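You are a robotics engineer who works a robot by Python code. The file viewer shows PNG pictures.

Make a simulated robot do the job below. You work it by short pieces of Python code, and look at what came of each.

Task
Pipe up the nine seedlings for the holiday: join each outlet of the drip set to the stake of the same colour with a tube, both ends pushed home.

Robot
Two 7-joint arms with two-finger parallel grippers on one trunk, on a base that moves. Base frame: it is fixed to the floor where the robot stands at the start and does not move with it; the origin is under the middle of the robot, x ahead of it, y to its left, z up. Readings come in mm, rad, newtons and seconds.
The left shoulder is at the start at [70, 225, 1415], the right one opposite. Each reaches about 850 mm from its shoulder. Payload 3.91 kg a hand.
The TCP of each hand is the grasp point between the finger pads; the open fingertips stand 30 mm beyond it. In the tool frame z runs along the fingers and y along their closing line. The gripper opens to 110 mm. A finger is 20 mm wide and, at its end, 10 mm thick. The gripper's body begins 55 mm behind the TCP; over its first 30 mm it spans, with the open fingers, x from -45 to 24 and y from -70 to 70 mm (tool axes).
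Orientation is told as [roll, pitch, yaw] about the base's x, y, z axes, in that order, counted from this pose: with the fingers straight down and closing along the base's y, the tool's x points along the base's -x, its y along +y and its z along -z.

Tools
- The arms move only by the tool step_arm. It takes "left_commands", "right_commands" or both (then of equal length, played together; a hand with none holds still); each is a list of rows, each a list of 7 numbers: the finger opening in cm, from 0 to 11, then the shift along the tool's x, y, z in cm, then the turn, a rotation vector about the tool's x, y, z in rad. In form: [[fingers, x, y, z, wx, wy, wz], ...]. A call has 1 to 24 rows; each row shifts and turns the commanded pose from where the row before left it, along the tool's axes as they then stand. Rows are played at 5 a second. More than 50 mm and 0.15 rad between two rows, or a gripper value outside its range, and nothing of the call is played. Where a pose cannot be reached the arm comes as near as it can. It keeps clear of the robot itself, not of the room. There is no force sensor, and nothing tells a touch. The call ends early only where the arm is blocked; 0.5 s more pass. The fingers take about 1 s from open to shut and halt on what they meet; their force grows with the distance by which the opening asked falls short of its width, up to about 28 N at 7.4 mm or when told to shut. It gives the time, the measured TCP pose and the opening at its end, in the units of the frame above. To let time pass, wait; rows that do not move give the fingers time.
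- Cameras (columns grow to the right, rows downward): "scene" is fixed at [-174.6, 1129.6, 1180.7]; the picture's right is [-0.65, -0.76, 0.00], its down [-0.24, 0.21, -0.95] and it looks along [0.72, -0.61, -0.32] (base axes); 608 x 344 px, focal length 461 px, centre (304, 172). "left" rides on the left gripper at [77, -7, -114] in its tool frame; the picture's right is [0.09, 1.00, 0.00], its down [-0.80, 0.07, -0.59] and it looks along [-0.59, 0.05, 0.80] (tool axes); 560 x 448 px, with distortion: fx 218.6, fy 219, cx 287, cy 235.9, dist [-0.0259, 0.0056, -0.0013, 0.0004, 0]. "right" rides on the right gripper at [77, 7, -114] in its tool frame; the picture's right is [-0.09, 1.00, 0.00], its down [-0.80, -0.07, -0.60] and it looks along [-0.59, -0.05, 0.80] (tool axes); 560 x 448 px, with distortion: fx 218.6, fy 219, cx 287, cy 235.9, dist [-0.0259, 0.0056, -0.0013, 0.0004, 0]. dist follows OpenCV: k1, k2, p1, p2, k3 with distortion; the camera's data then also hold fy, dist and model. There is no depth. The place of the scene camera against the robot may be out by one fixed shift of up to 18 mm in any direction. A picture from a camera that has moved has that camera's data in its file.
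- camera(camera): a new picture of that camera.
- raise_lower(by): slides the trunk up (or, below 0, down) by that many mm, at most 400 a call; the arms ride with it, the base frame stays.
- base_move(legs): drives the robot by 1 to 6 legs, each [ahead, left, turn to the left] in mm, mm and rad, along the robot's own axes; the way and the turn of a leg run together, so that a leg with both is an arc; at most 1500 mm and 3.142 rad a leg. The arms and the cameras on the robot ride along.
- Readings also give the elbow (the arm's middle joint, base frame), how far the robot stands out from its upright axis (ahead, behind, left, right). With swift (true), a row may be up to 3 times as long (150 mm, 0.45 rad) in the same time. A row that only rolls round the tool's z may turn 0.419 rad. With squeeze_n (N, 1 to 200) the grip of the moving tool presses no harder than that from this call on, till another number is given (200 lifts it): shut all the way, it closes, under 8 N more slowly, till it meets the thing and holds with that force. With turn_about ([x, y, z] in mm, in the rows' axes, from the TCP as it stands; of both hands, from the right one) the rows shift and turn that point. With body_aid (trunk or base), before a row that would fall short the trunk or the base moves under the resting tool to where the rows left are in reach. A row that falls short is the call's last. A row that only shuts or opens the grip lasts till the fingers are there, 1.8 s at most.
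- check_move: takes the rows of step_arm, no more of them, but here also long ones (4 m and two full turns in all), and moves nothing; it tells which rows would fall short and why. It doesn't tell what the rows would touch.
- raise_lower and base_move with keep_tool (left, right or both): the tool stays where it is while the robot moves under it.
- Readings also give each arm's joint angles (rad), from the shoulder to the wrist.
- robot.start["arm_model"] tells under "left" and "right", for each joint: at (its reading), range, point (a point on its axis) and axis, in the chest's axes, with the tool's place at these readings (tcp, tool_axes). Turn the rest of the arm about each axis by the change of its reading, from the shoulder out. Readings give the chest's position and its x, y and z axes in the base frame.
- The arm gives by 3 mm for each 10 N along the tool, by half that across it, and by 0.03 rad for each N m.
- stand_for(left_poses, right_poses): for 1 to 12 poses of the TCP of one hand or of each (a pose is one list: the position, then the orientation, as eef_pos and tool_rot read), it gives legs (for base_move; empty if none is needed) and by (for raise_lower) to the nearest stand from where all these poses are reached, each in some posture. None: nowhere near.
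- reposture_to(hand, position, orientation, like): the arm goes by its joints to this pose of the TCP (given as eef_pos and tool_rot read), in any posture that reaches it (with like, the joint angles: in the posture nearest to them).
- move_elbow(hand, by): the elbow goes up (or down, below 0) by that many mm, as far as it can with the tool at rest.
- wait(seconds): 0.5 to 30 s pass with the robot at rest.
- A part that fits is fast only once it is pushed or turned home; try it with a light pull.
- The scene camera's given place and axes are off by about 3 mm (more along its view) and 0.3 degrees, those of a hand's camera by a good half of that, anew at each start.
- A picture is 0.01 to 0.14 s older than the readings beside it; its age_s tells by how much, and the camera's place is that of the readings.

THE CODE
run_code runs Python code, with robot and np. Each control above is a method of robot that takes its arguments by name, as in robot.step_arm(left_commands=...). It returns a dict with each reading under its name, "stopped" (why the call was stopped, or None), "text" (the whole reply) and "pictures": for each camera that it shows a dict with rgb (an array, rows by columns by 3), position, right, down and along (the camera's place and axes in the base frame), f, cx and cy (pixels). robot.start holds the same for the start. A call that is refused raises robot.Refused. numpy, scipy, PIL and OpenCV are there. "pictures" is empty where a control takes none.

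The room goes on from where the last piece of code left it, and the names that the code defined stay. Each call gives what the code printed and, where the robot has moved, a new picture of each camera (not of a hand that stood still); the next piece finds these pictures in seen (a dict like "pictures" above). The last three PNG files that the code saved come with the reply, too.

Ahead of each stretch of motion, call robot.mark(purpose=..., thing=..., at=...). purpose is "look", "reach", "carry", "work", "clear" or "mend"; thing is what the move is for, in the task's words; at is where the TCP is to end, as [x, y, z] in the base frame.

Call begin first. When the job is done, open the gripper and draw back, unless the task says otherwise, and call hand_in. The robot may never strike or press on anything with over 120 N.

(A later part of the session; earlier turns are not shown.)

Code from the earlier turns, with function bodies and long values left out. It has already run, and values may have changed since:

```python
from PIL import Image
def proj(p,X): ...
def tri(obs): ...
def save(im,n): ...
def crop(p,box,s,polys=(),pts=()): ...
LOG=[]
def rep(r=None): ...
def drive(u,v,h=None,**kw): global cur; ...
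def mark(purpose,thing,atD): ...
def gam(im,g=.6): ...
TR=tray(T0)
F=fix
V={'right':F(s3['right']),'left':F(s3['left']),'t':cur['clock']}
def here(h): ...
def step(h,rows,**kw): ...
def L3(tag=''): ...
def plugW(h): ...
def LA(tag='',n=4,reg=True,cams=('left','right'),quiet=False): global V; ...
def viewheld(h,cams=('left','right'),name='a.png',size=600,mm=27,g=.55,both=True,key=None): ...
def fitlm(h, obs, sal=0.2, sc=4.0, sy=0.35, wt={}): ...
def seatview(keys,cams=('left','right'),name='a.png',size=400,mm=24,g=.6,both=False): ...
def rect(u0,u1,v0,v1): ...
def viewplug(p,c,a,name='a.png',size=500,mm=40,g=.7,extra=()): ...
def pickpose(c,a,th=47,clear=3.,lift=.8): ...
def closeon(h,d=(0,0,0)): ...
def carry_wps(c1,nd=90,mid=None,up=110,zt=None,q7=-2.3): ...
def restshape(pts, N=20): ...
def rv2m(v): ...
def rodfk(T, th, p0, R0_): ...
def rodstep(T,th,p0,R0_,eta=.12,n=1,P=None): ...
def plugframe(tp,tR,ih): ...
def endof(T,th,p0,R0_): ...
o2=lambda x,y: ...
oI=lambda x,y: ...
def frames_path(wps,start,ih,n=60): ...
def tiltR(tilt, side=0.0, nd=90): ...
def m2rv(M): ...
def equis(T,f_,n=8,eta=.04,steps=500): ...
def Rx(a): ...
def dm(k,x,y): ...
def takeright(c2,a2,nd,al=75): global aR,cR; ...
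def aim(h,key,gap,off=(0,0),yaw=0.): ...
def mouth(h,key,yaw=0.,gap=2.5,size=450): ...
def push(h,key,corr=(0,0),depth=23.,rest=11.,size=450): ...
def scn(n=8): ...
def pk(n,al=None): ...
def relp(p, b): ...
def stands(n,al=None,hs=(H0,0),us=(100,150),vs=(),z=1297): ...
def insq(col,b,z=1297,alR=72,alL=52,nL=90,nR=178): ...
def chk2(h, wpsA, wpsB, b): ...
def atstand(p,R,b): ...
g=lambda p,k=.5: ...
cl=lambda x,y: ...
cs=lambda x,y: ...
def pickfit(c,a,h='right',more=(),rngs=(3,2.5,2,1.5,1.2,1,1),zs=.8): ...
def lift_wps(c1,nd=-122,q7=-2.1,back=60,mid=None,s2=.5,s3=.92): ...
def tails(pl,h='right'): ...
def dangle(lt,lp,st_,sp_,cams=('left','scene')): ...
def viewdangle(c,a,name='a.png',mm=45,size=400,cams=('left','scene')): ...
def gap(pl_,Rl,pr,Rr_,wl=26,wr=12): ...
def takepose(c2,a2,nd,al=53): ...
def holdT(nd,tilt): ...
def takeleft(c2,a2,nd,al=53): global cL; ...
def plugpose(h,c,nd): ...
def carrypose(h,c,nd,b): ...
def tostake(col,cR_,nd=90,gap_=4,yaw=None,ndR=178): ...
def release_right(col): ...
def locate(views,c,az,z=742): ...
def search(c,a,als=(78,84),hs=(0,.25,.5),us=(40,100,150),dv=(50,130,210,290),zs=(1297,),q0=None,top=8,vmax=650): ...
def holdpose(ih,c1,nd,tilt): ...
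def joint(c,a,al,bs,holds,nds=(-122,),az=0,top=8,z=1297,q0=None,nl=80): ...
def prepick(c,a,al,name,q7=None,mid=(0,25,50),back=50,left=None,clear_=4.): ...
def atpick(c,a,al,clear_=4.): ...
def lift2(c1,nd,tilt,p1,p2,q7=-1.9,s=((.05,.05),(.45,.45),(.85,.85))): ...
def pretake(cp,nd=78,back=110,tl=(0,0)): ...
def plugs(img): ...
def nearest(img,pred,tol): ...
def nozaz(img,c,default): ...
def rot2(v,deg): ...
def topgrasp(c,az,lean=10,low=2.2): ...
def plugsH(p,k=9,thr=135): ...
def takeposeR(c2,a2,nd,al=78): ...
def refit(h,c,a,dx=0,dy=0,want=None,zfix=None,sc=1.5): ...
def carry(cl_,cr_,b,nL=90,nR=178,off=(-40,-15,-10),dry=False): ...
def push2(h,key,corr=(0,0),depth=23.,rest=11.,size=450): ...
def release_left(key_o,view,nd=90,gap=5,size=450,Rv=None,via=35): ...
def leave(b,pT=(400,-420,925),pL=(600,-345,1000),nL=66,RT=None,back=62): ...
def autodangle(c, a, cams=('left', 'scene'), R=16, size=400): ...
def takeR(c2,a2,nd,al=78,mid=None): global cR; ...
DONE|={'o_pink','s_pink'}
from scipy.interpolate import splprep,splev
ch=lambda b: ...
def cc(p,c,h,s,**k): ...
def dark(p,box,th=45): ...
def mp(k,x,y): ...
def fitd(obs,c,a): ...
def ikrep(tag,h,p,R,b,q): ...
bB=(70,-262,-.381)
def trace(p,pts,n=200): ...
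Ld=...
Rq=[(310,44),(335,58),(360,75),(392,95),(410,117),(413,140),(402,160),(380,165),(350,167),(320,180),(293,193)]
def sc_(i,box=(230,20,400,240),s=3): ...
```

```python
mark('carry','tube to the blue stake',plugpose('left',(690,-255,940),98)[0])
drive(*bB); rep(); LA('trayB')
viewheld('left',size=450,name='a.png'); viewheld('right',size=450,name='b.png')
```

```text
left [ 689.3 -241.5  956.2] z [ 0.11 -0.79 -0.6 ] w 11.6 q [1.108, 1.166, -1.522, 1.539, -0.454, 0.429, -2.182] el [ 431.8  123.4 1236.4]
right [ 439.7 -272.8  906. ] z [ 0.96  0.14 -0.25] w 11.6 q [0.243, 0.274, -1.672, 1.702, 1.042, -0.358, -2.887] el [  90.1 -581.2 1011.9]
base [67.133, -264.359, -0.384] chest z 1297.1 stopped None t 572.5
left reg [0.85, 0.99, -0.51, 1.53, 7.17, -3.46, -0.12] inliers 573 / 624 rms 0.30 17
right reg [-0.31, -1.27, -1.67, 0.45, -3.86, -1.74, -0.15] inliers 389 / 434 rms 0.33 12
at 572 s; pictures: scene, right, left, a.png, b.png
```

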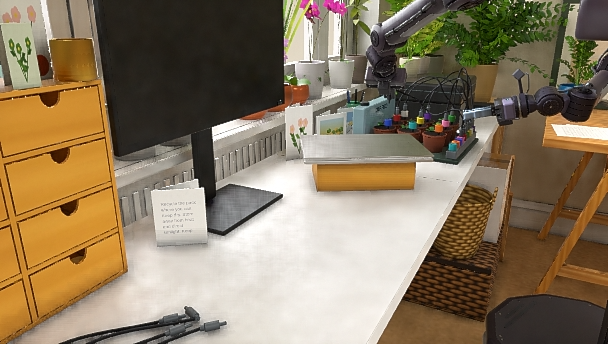

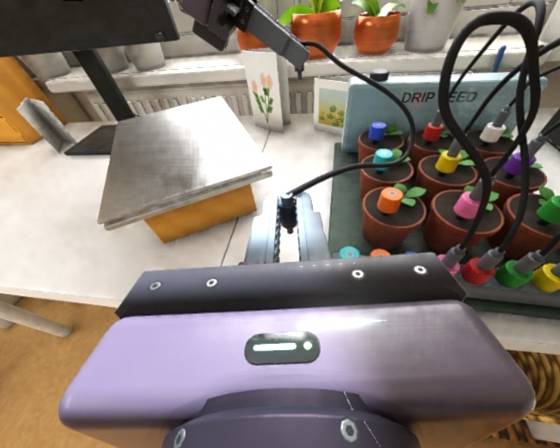

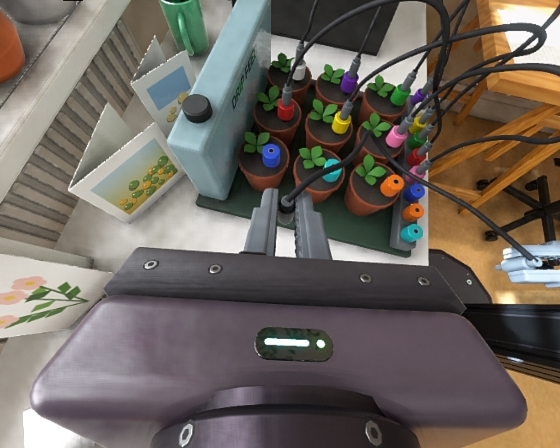

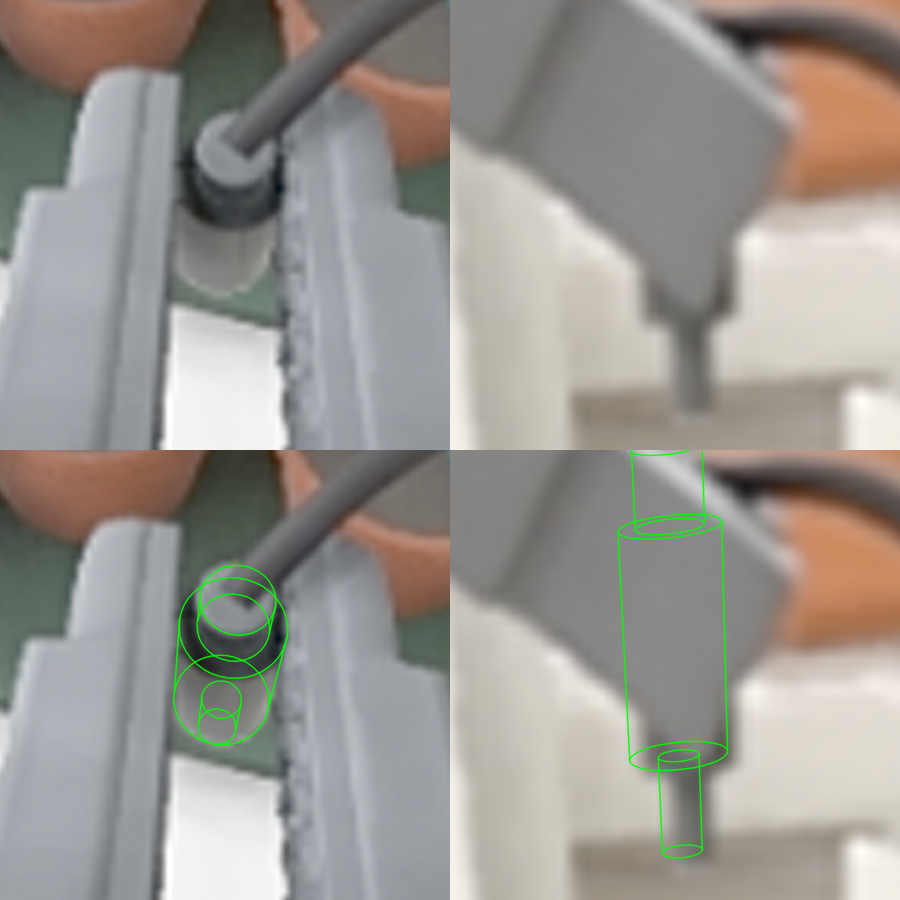

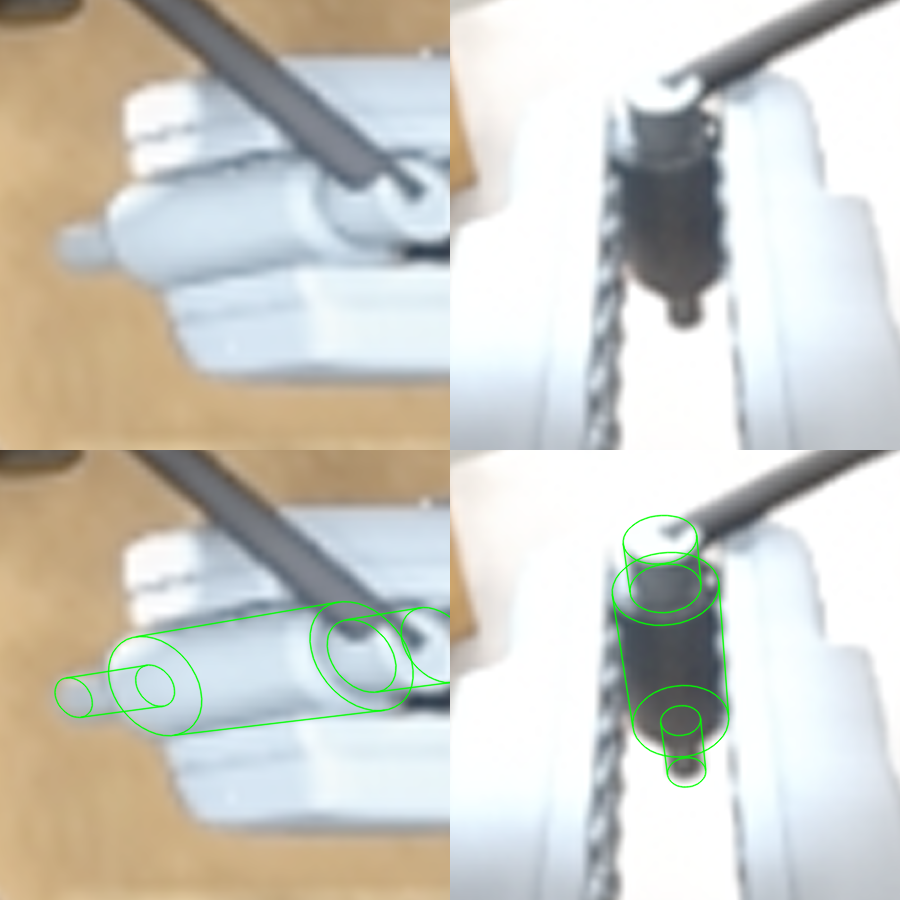

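```python
fitlm('left',{'left':{'ring':(229,224),'bot':(220,293)},'right':{'tip':(243,416),'bot':(240,323)}},sal=.06)
fitlm('right',{'right':{'ring':(214,168),'bot':(228,298),'tip':(235,326)},'left':{'tip':(58,252),'bot':(110,238)}})
viewheld('left',size=450,name='a.png'); viewheld('right',size=450,name='b.png')
save(np.hstack([np.array(Image.fromarray(gam(V[k]['rgb'],.7)[0:300,200:560]).resize((900,750),Image.BICUBIC)) for k in('left','right')]),'c.png')
```

```text
left in hand [-5.7  0.4 26. ] alpha 51.6 ay 0.011 shoulder beyond pad 5.4 res [-0.1, 0.0, -0.2, -0.6, -0.2, -0.2, -0.4, 0.4]
right in hand [-3.1 -0.4 24.6] alpha 74.7 ay 0.000 shoulder beyond pad 3.3 res [0.2, -0.1, 0.5, 0.1, -0.1, 0.0, -0.3, -0.1, 0.3, 0.6]
at 572 s; pictures: a.png, b.png, c.png
```

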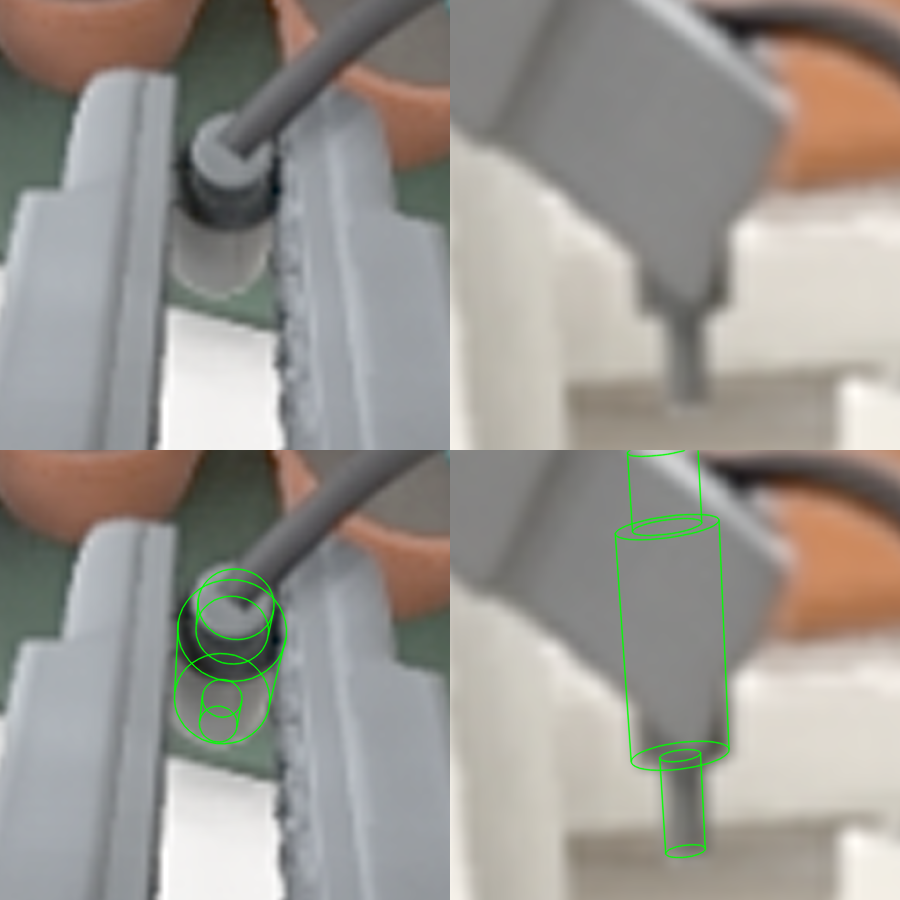

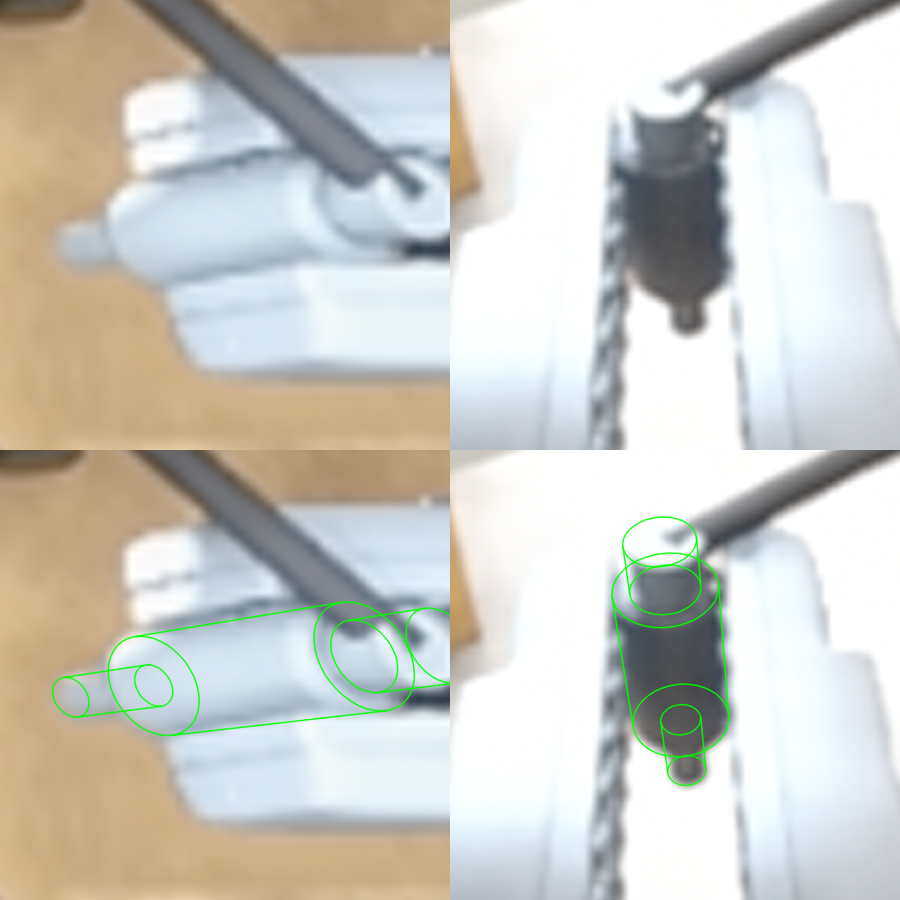

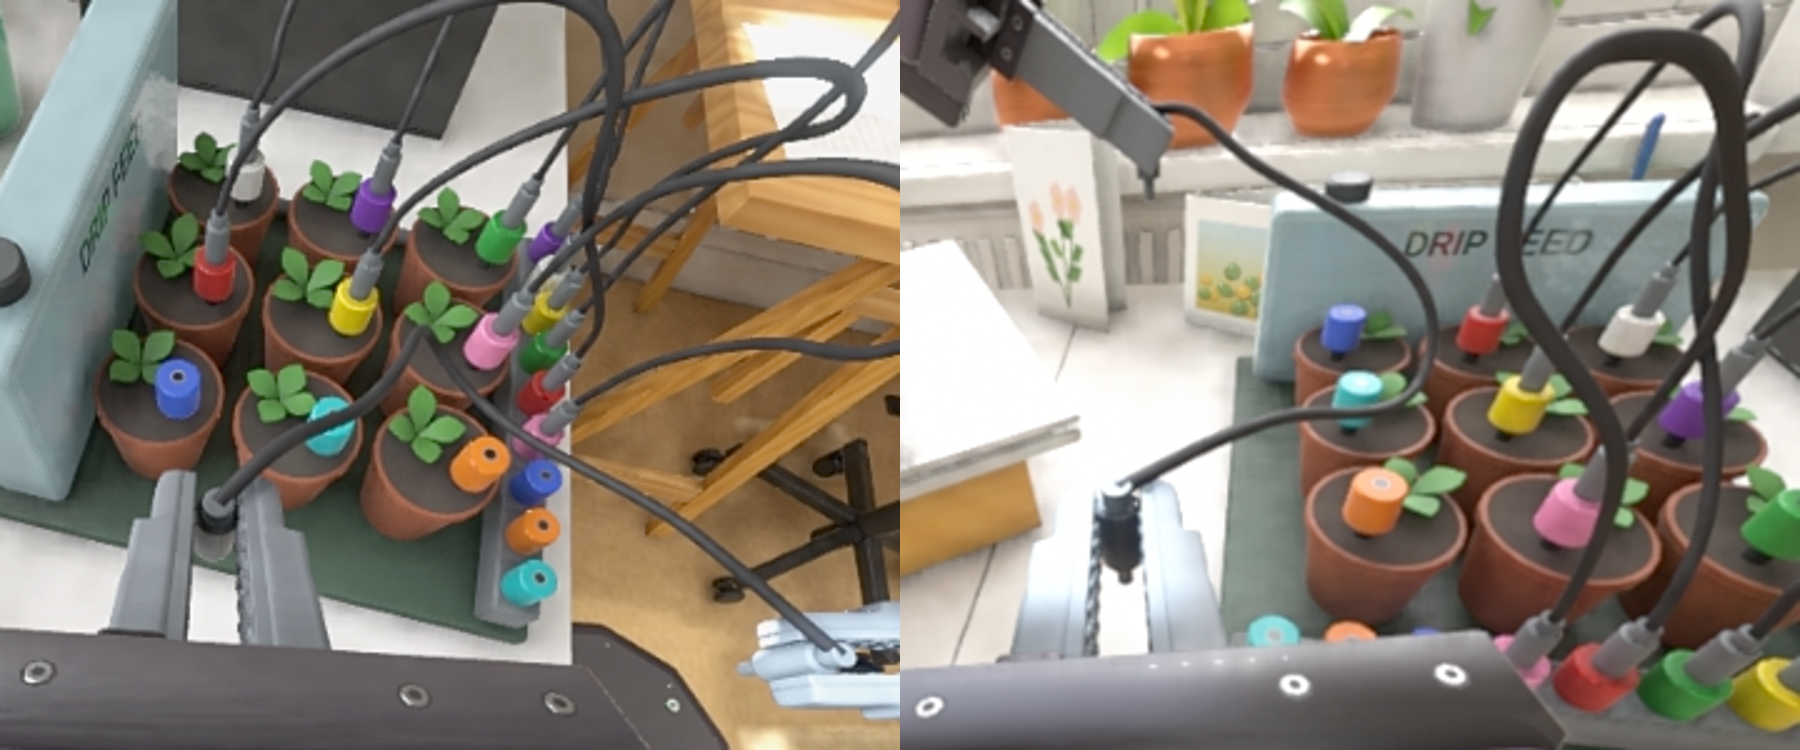

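```python
t=tostake('blue',(437,-305,900),nd=100,gap_=5,ndR=186)
save(np.hstack([np.array(Image.fromarray(gam(V[k]['rgb'],.7)[0:300,200:560]).resize((900,750),Image.BICUBIC)) for k in('left','right')]),'c.png')
```

```text
left clearance {'pots': '10@10', 'tank': '41@10'}
right clearance {}
rows 10 | every row is in reach
left reg [0.45, 0.15, -0.38, -0.0, 4.34, -0.45, -0.12] inliers 423 / 495 rms 0.32 15
right reg [-0.52, -1.23, -1.28, 0.04, -0.71, -1.0, -0.14] inliers 423 / 492 rms 0.34 15
left tip - s_blue [0.27, -1.23, 5.42] tilt [0.004, -0.001]
at 575 s; pictures: scene, right, left, a.png, c.png
```

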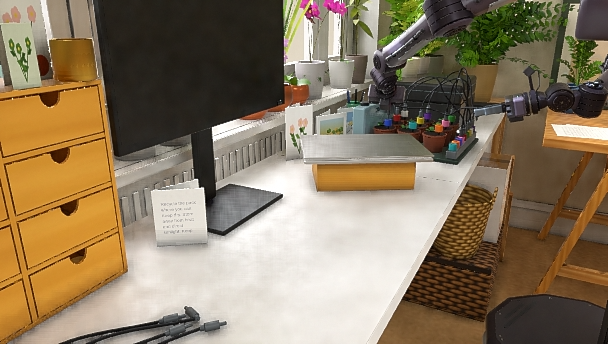

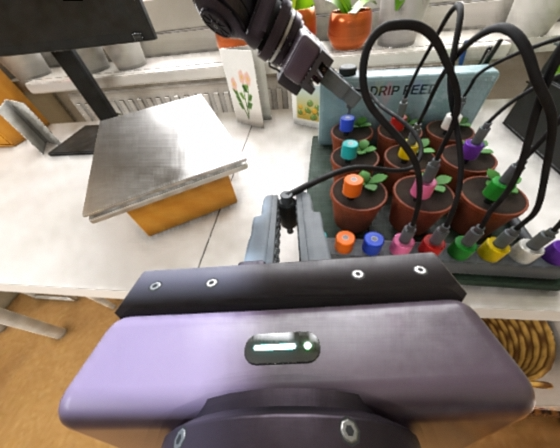

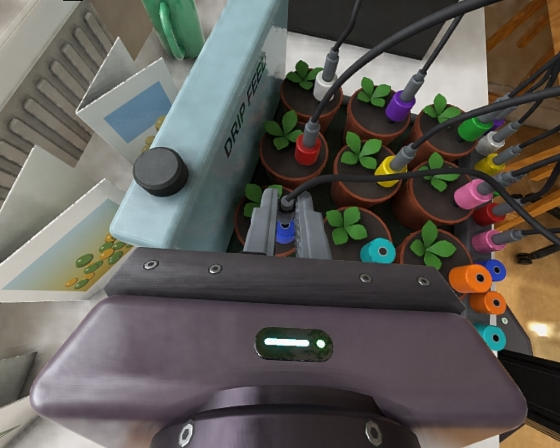

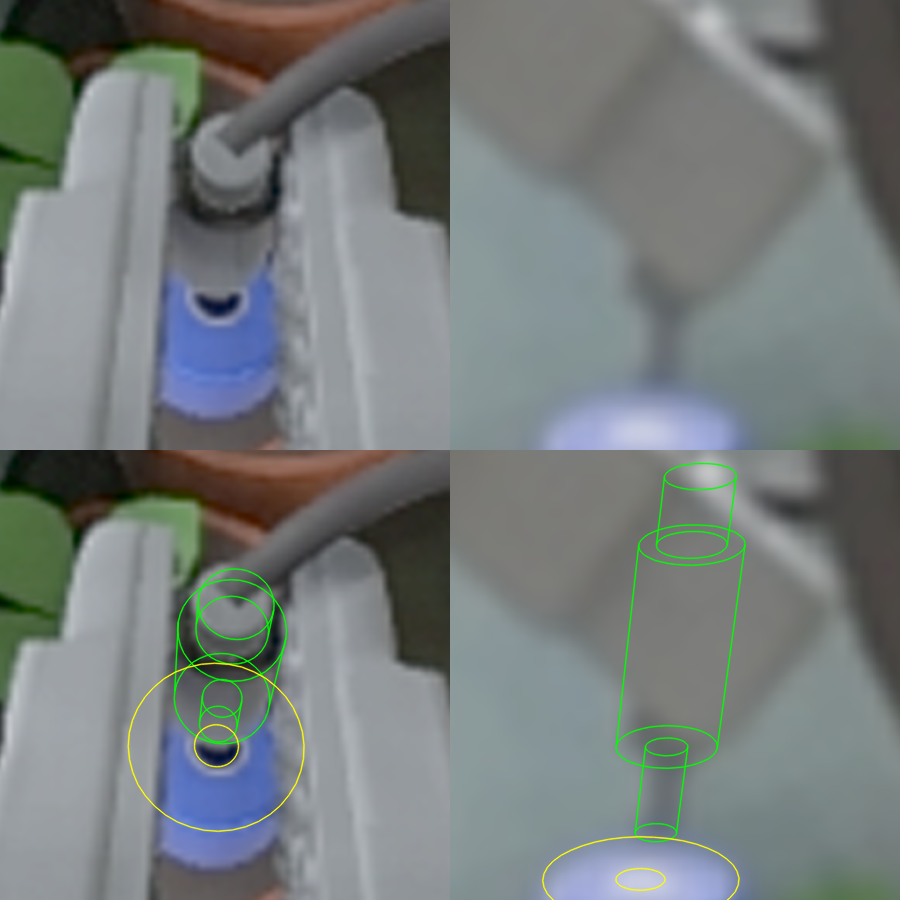

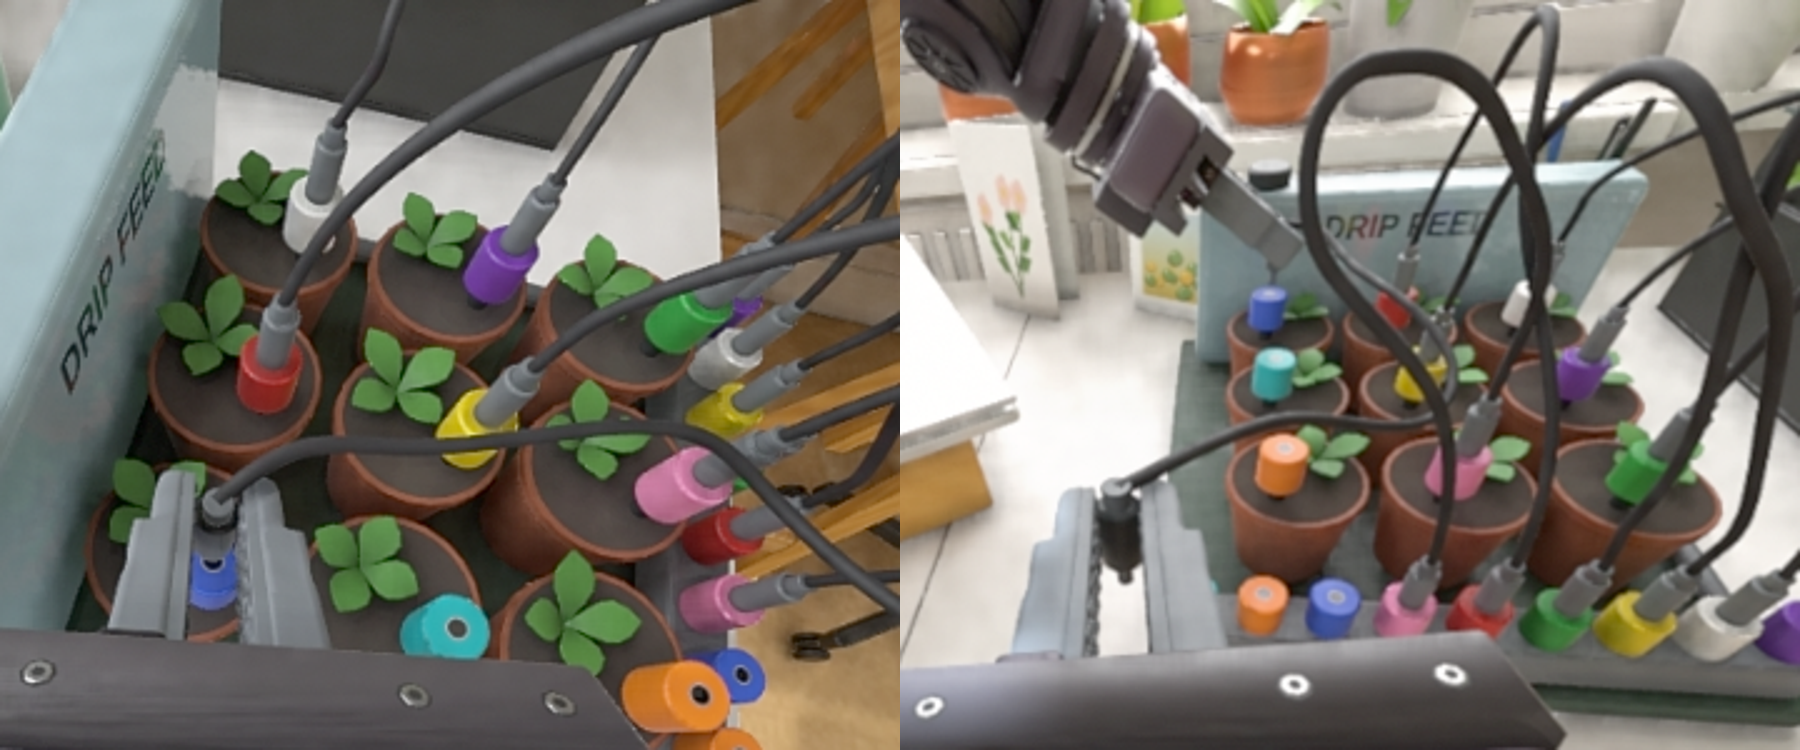

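```python
t=push2('left','s_blue',corr=(0.1,0.0),size=500)
```

```text
first depth -3.5
left tip - s_blue [-0.75, -0.32, -10.77] tilt [0.001, -0.003]
width 11.6
at 578 s; pictures: scene, left, a.png
```

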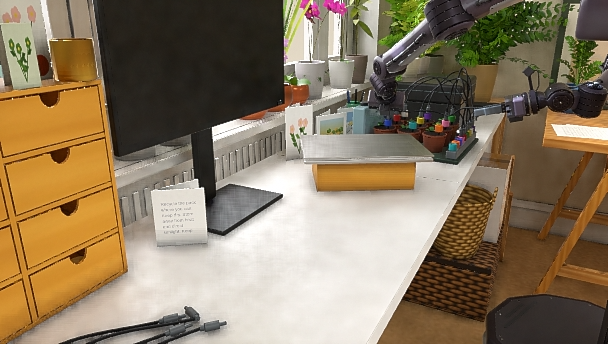

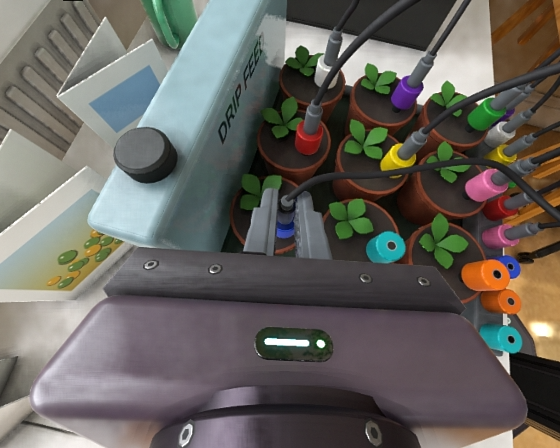

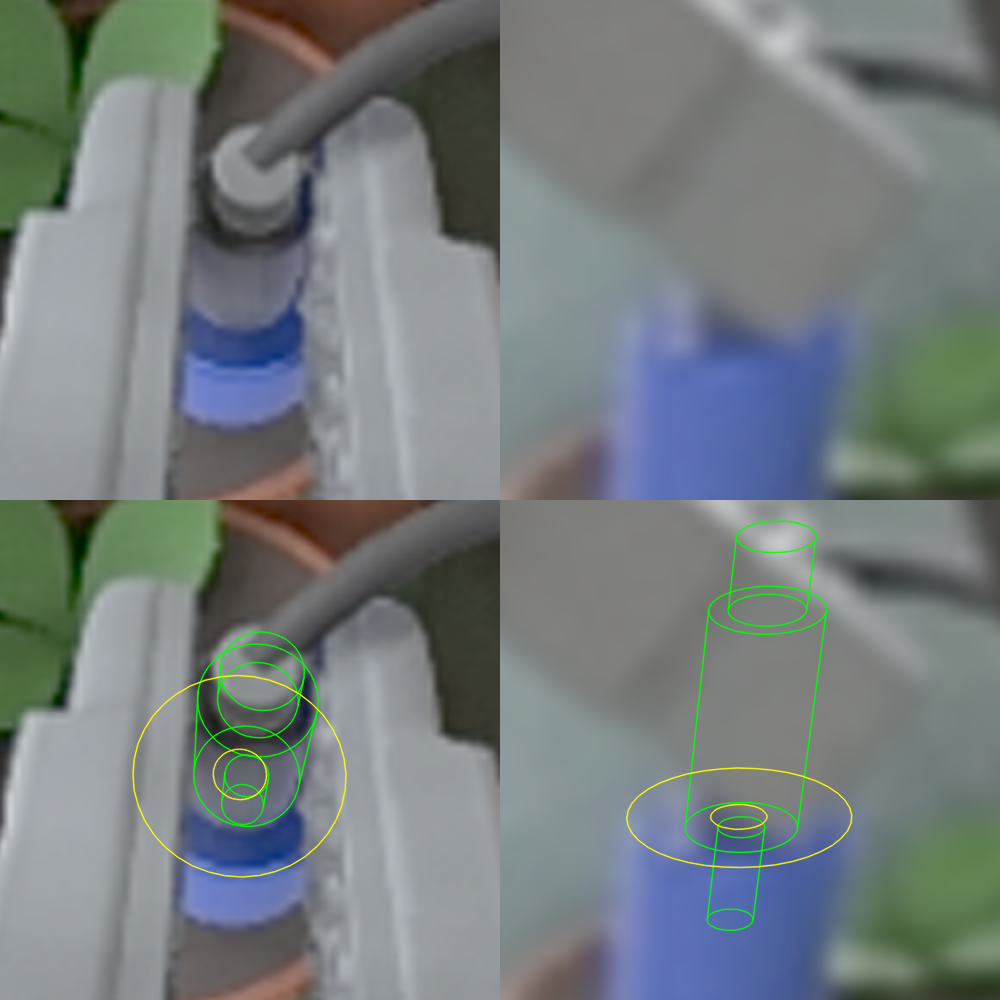

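```python
release_left('o_blue',view=np.array([605,-265,910.]),size=500)
save(np.hstack([np.array(Image.fromarray(gam(V[k]['rgb'],.7)[0:300,100:460]).resize((900,750),Image.BICUBIC)) for k in('left','right')]),'c.png')
```

```text
rows 14 | every row is in reach
right tip - o_blue [-1.3, -1.92, 5.49] tilt [0.0, 0.0]
at 582 s; pictures: scene, right, left, a.png, b.png, c.png
```

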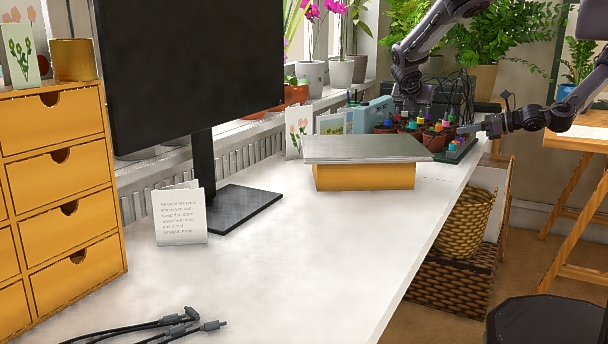

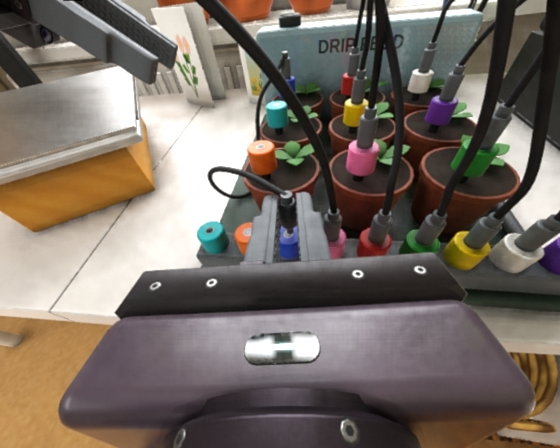

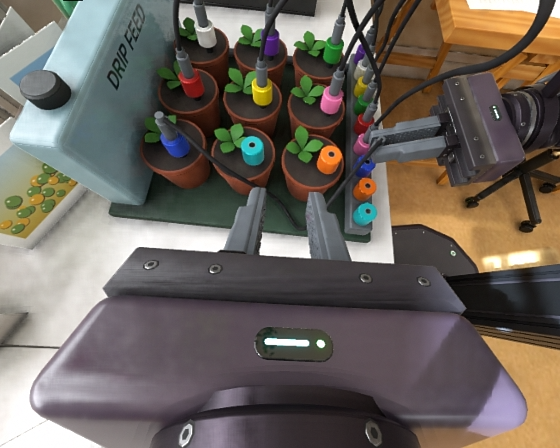

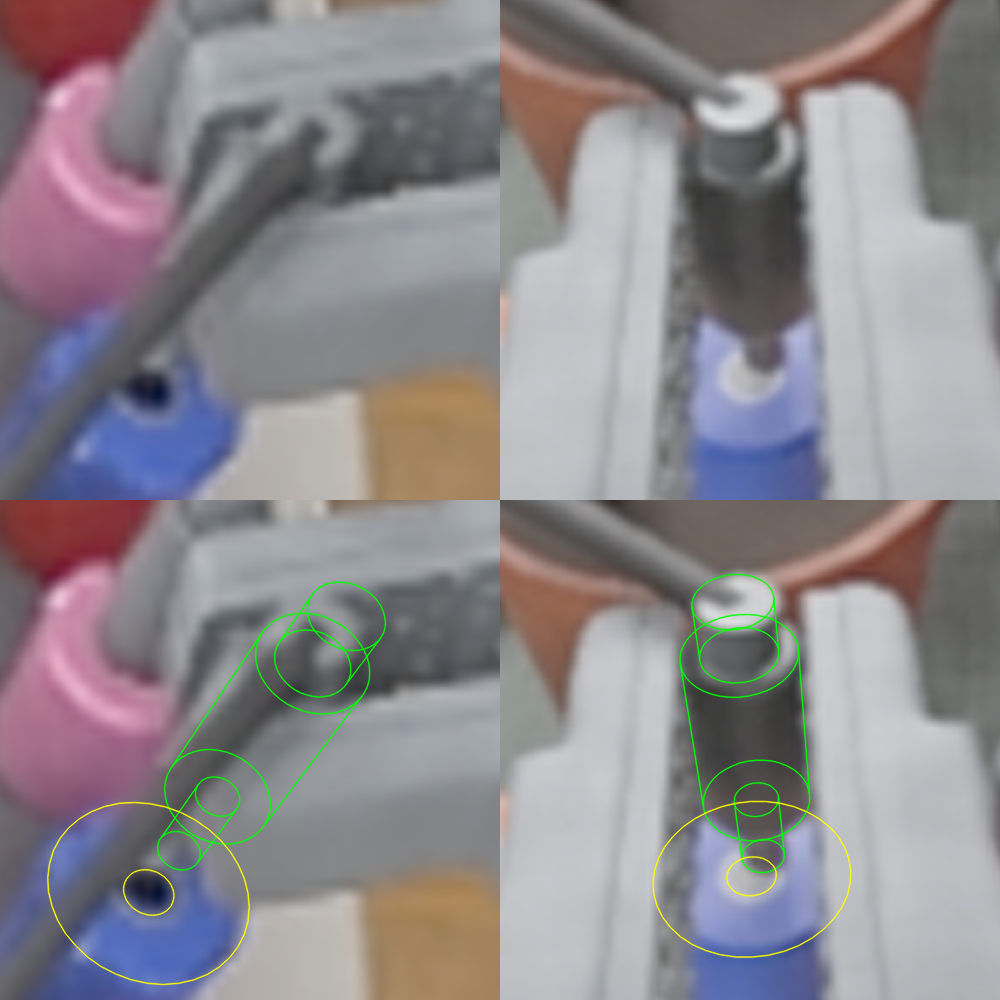

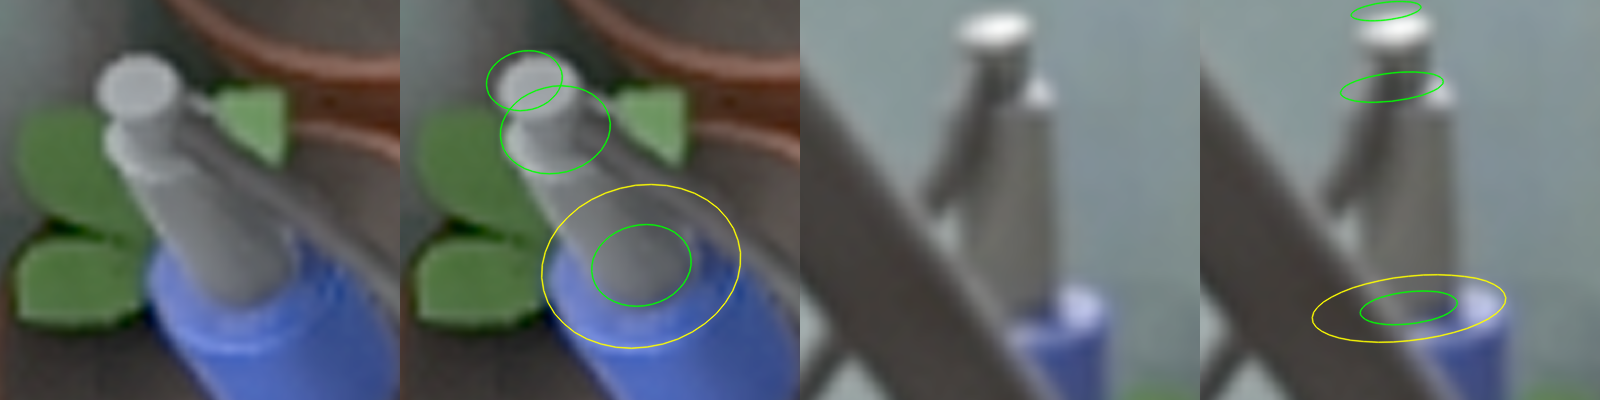

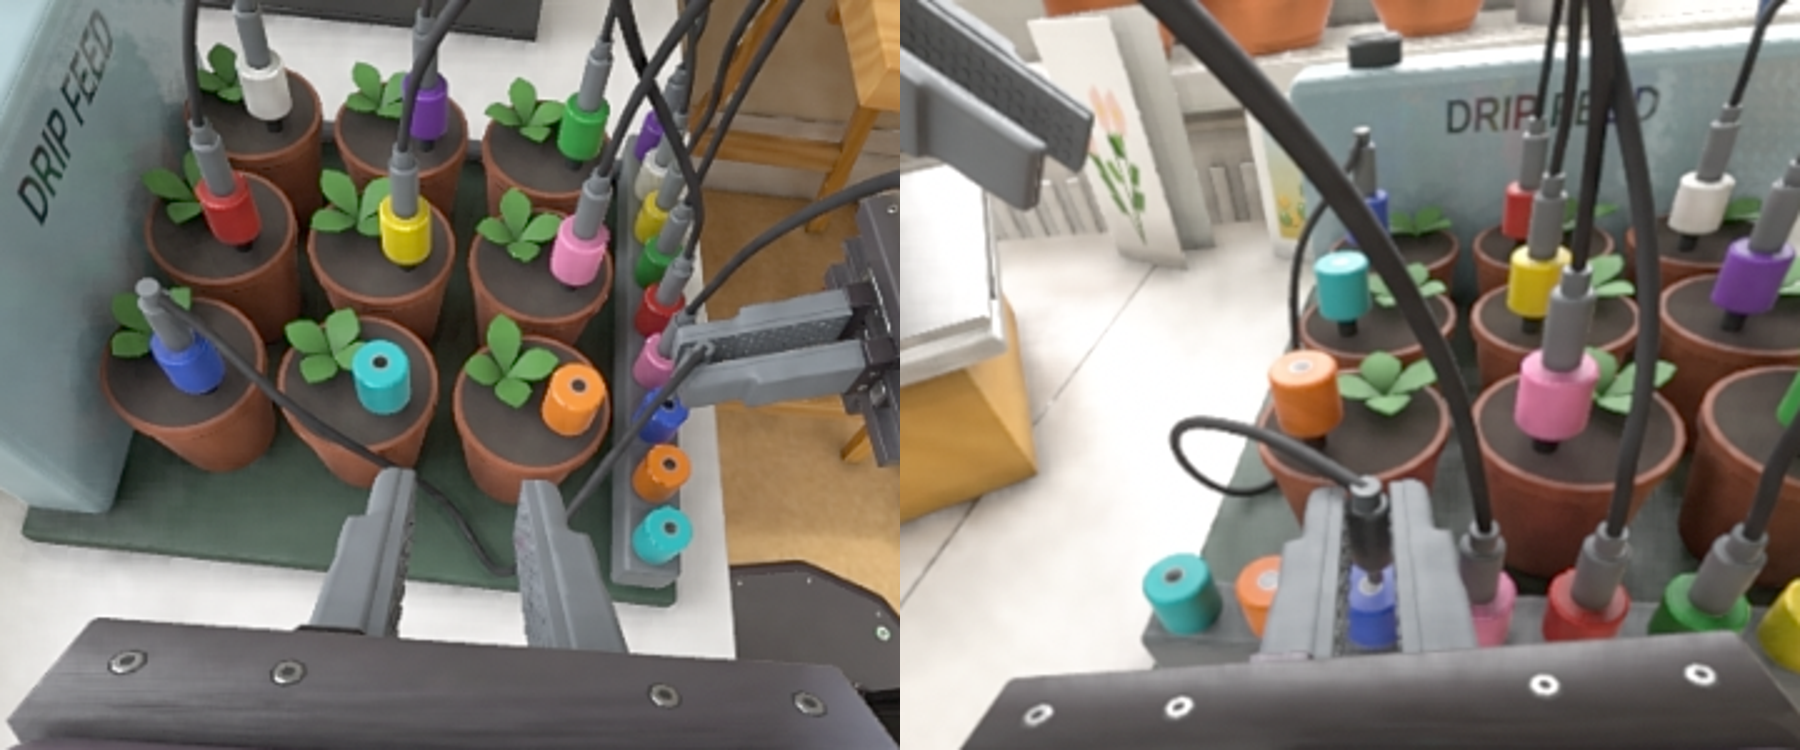

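```python
t=mouth('right','o_blue',gap=3,size=500)
```

```text
right tip - o_blue [-0.31, 0.05, 1.06] tilt [0.002, 0.001]
at 583 s; pictures: scene, right, a.png
```

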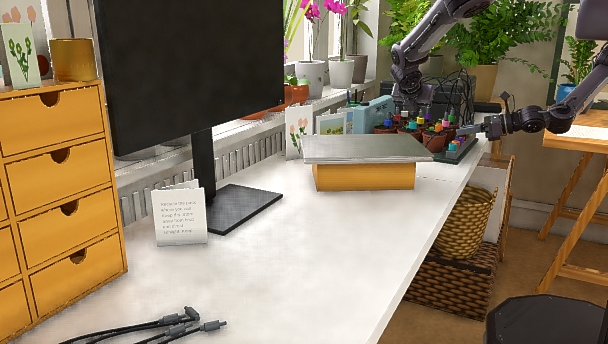

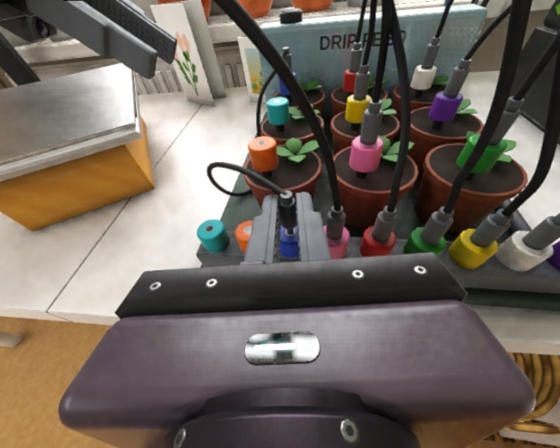

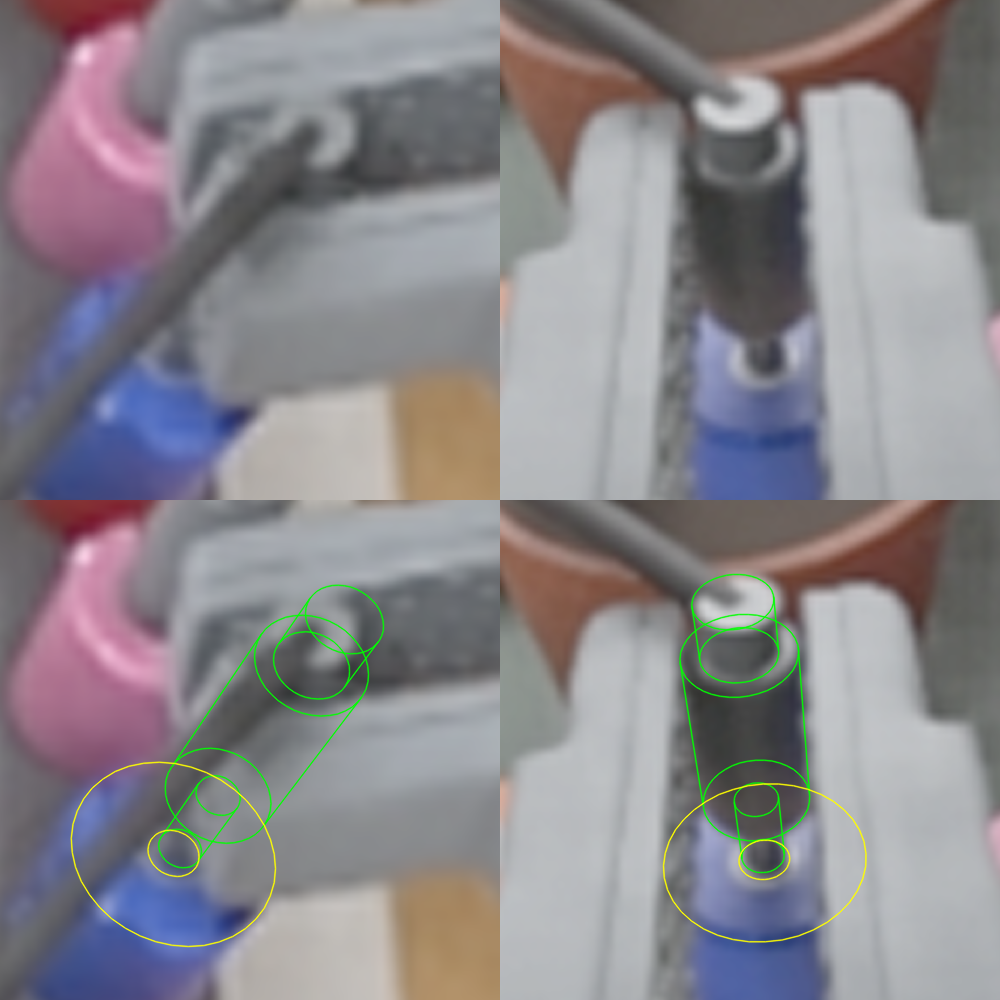

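```python
t=push2('right','o_blue',corr=(-0.2,0),size=500)
```

```text
first depth -3.4
right tip - o_blue [-0.77, 0.15, -9.21] tilt [-0.001, -0.001]
width 11.5
at 586 s; pictures: scene, right, a.png
```

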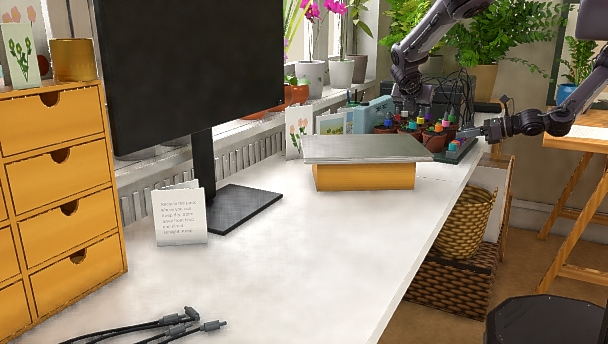

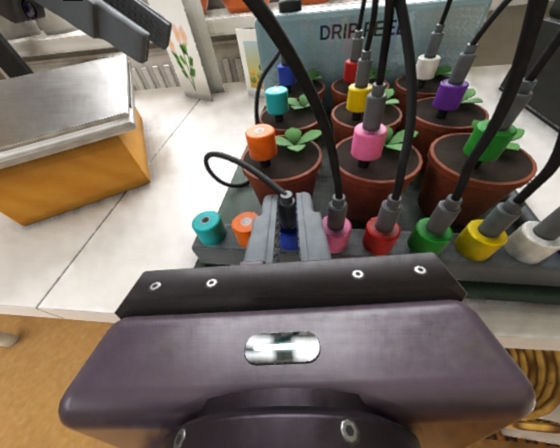

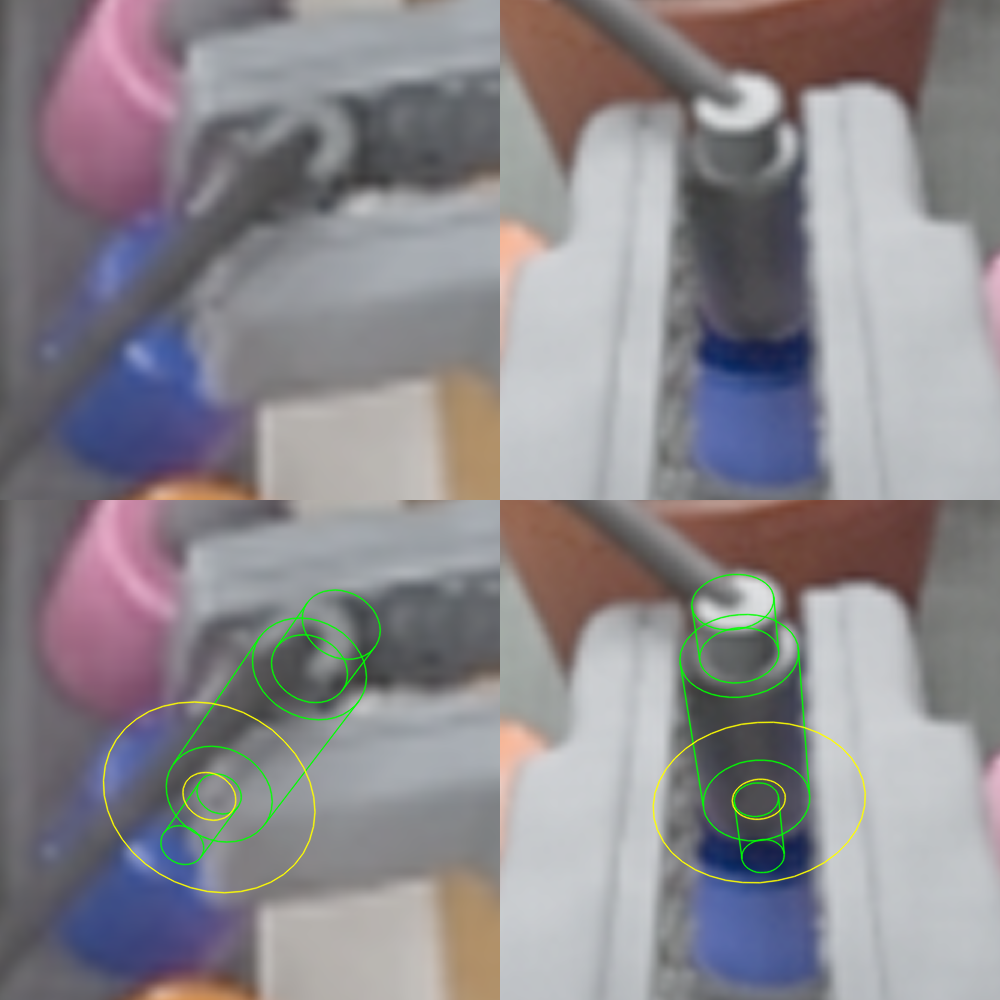

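```python
mark('clear','plug in the blue outlet',here('right')[0])
step('right',[[2.0,0,0,0,0,0,0]])
LA('seat',n=3,quiet=True); seatview(['o_blue','o_pink'],both=True)
S=scn(8); save(crop(S,(40,280,260,344),6),'b.png')
```

```text
at 587 s; pictures: scene, right, a.png, b.png
```

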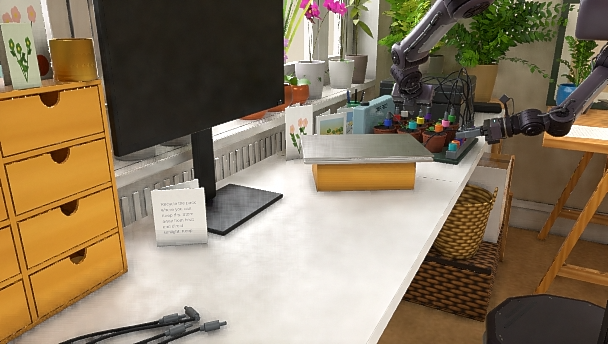

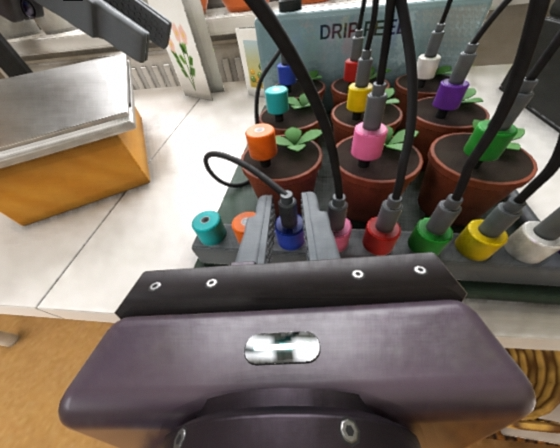

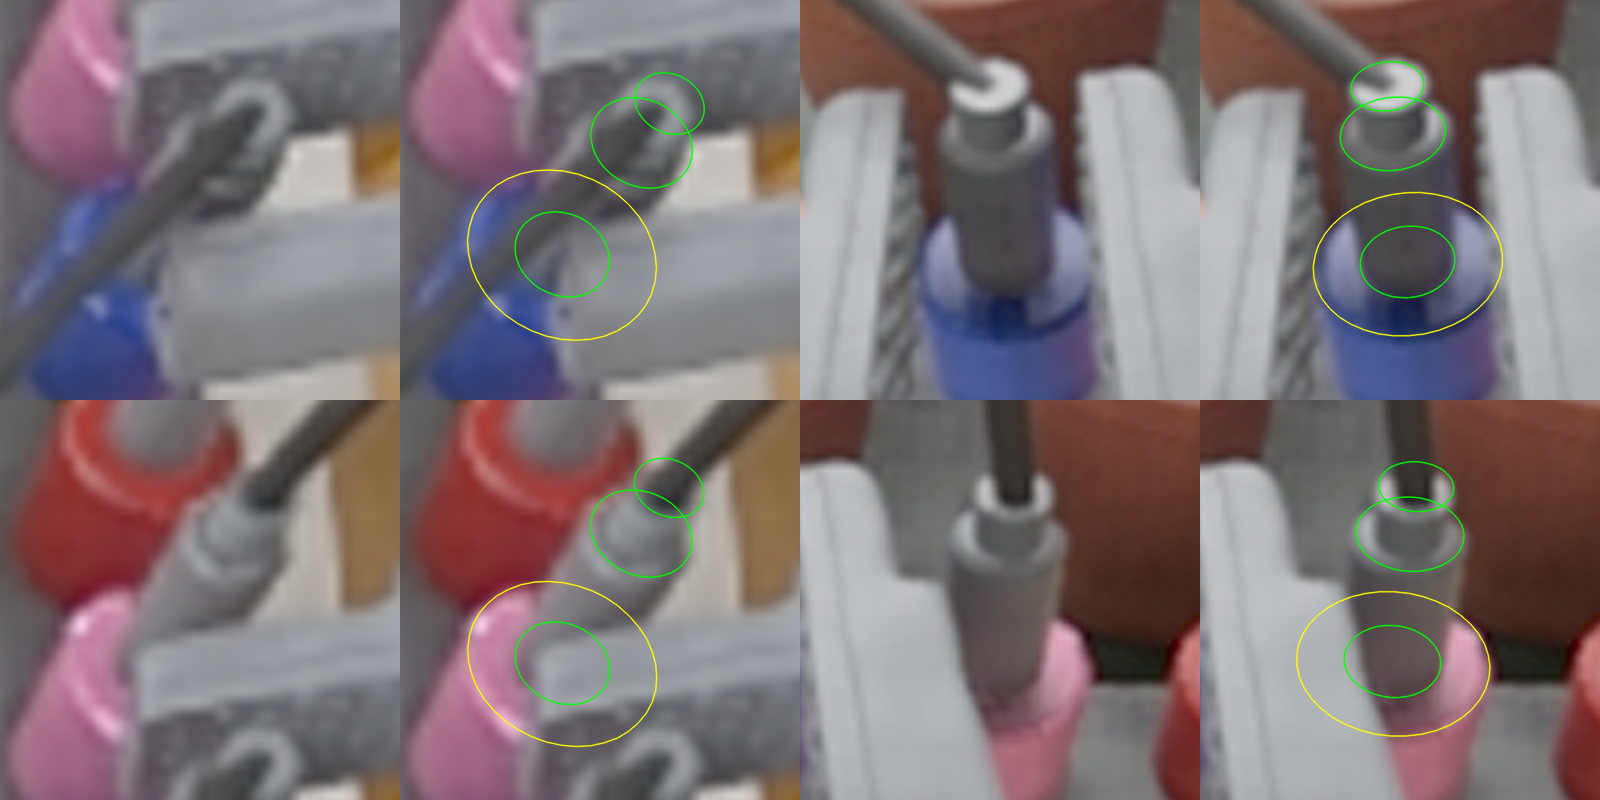

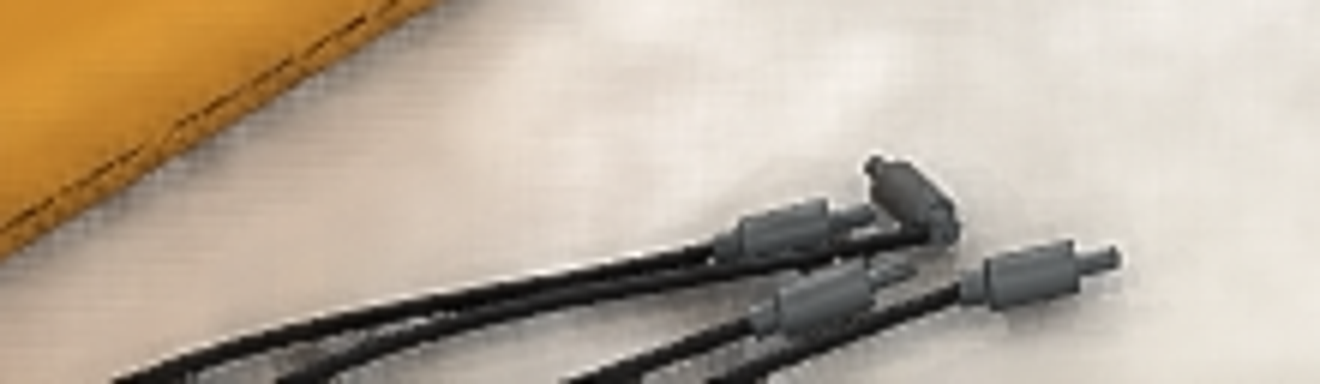

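```python
DONE|={'o_blue','s_blue'}
ims=[]
for i in(192,198,209):
    p=F(LOG[i][2]['right']); u,v=np.round(proj(p,np.array([730,745,738.]))).astype(int); print(i,u,v,p['position'])
    ims.append(crop(g(p,.8),(u-40,v-40,u+40,v+40),7))
save(np.hstack(ims),'a.png')
p=F(LOG[193][2]['left']); save(crop(g(p,.6),(0,0,170,200),5),'b.png')
```

```text
192 224 125 [ 415.8  236.2 1025.4]
198 246 186 [ 530.1  348.5 1048. ]
209 253 167 [ 406.4  452.8 1010.7]
at 587 s; pictures: a.png, b.png
```

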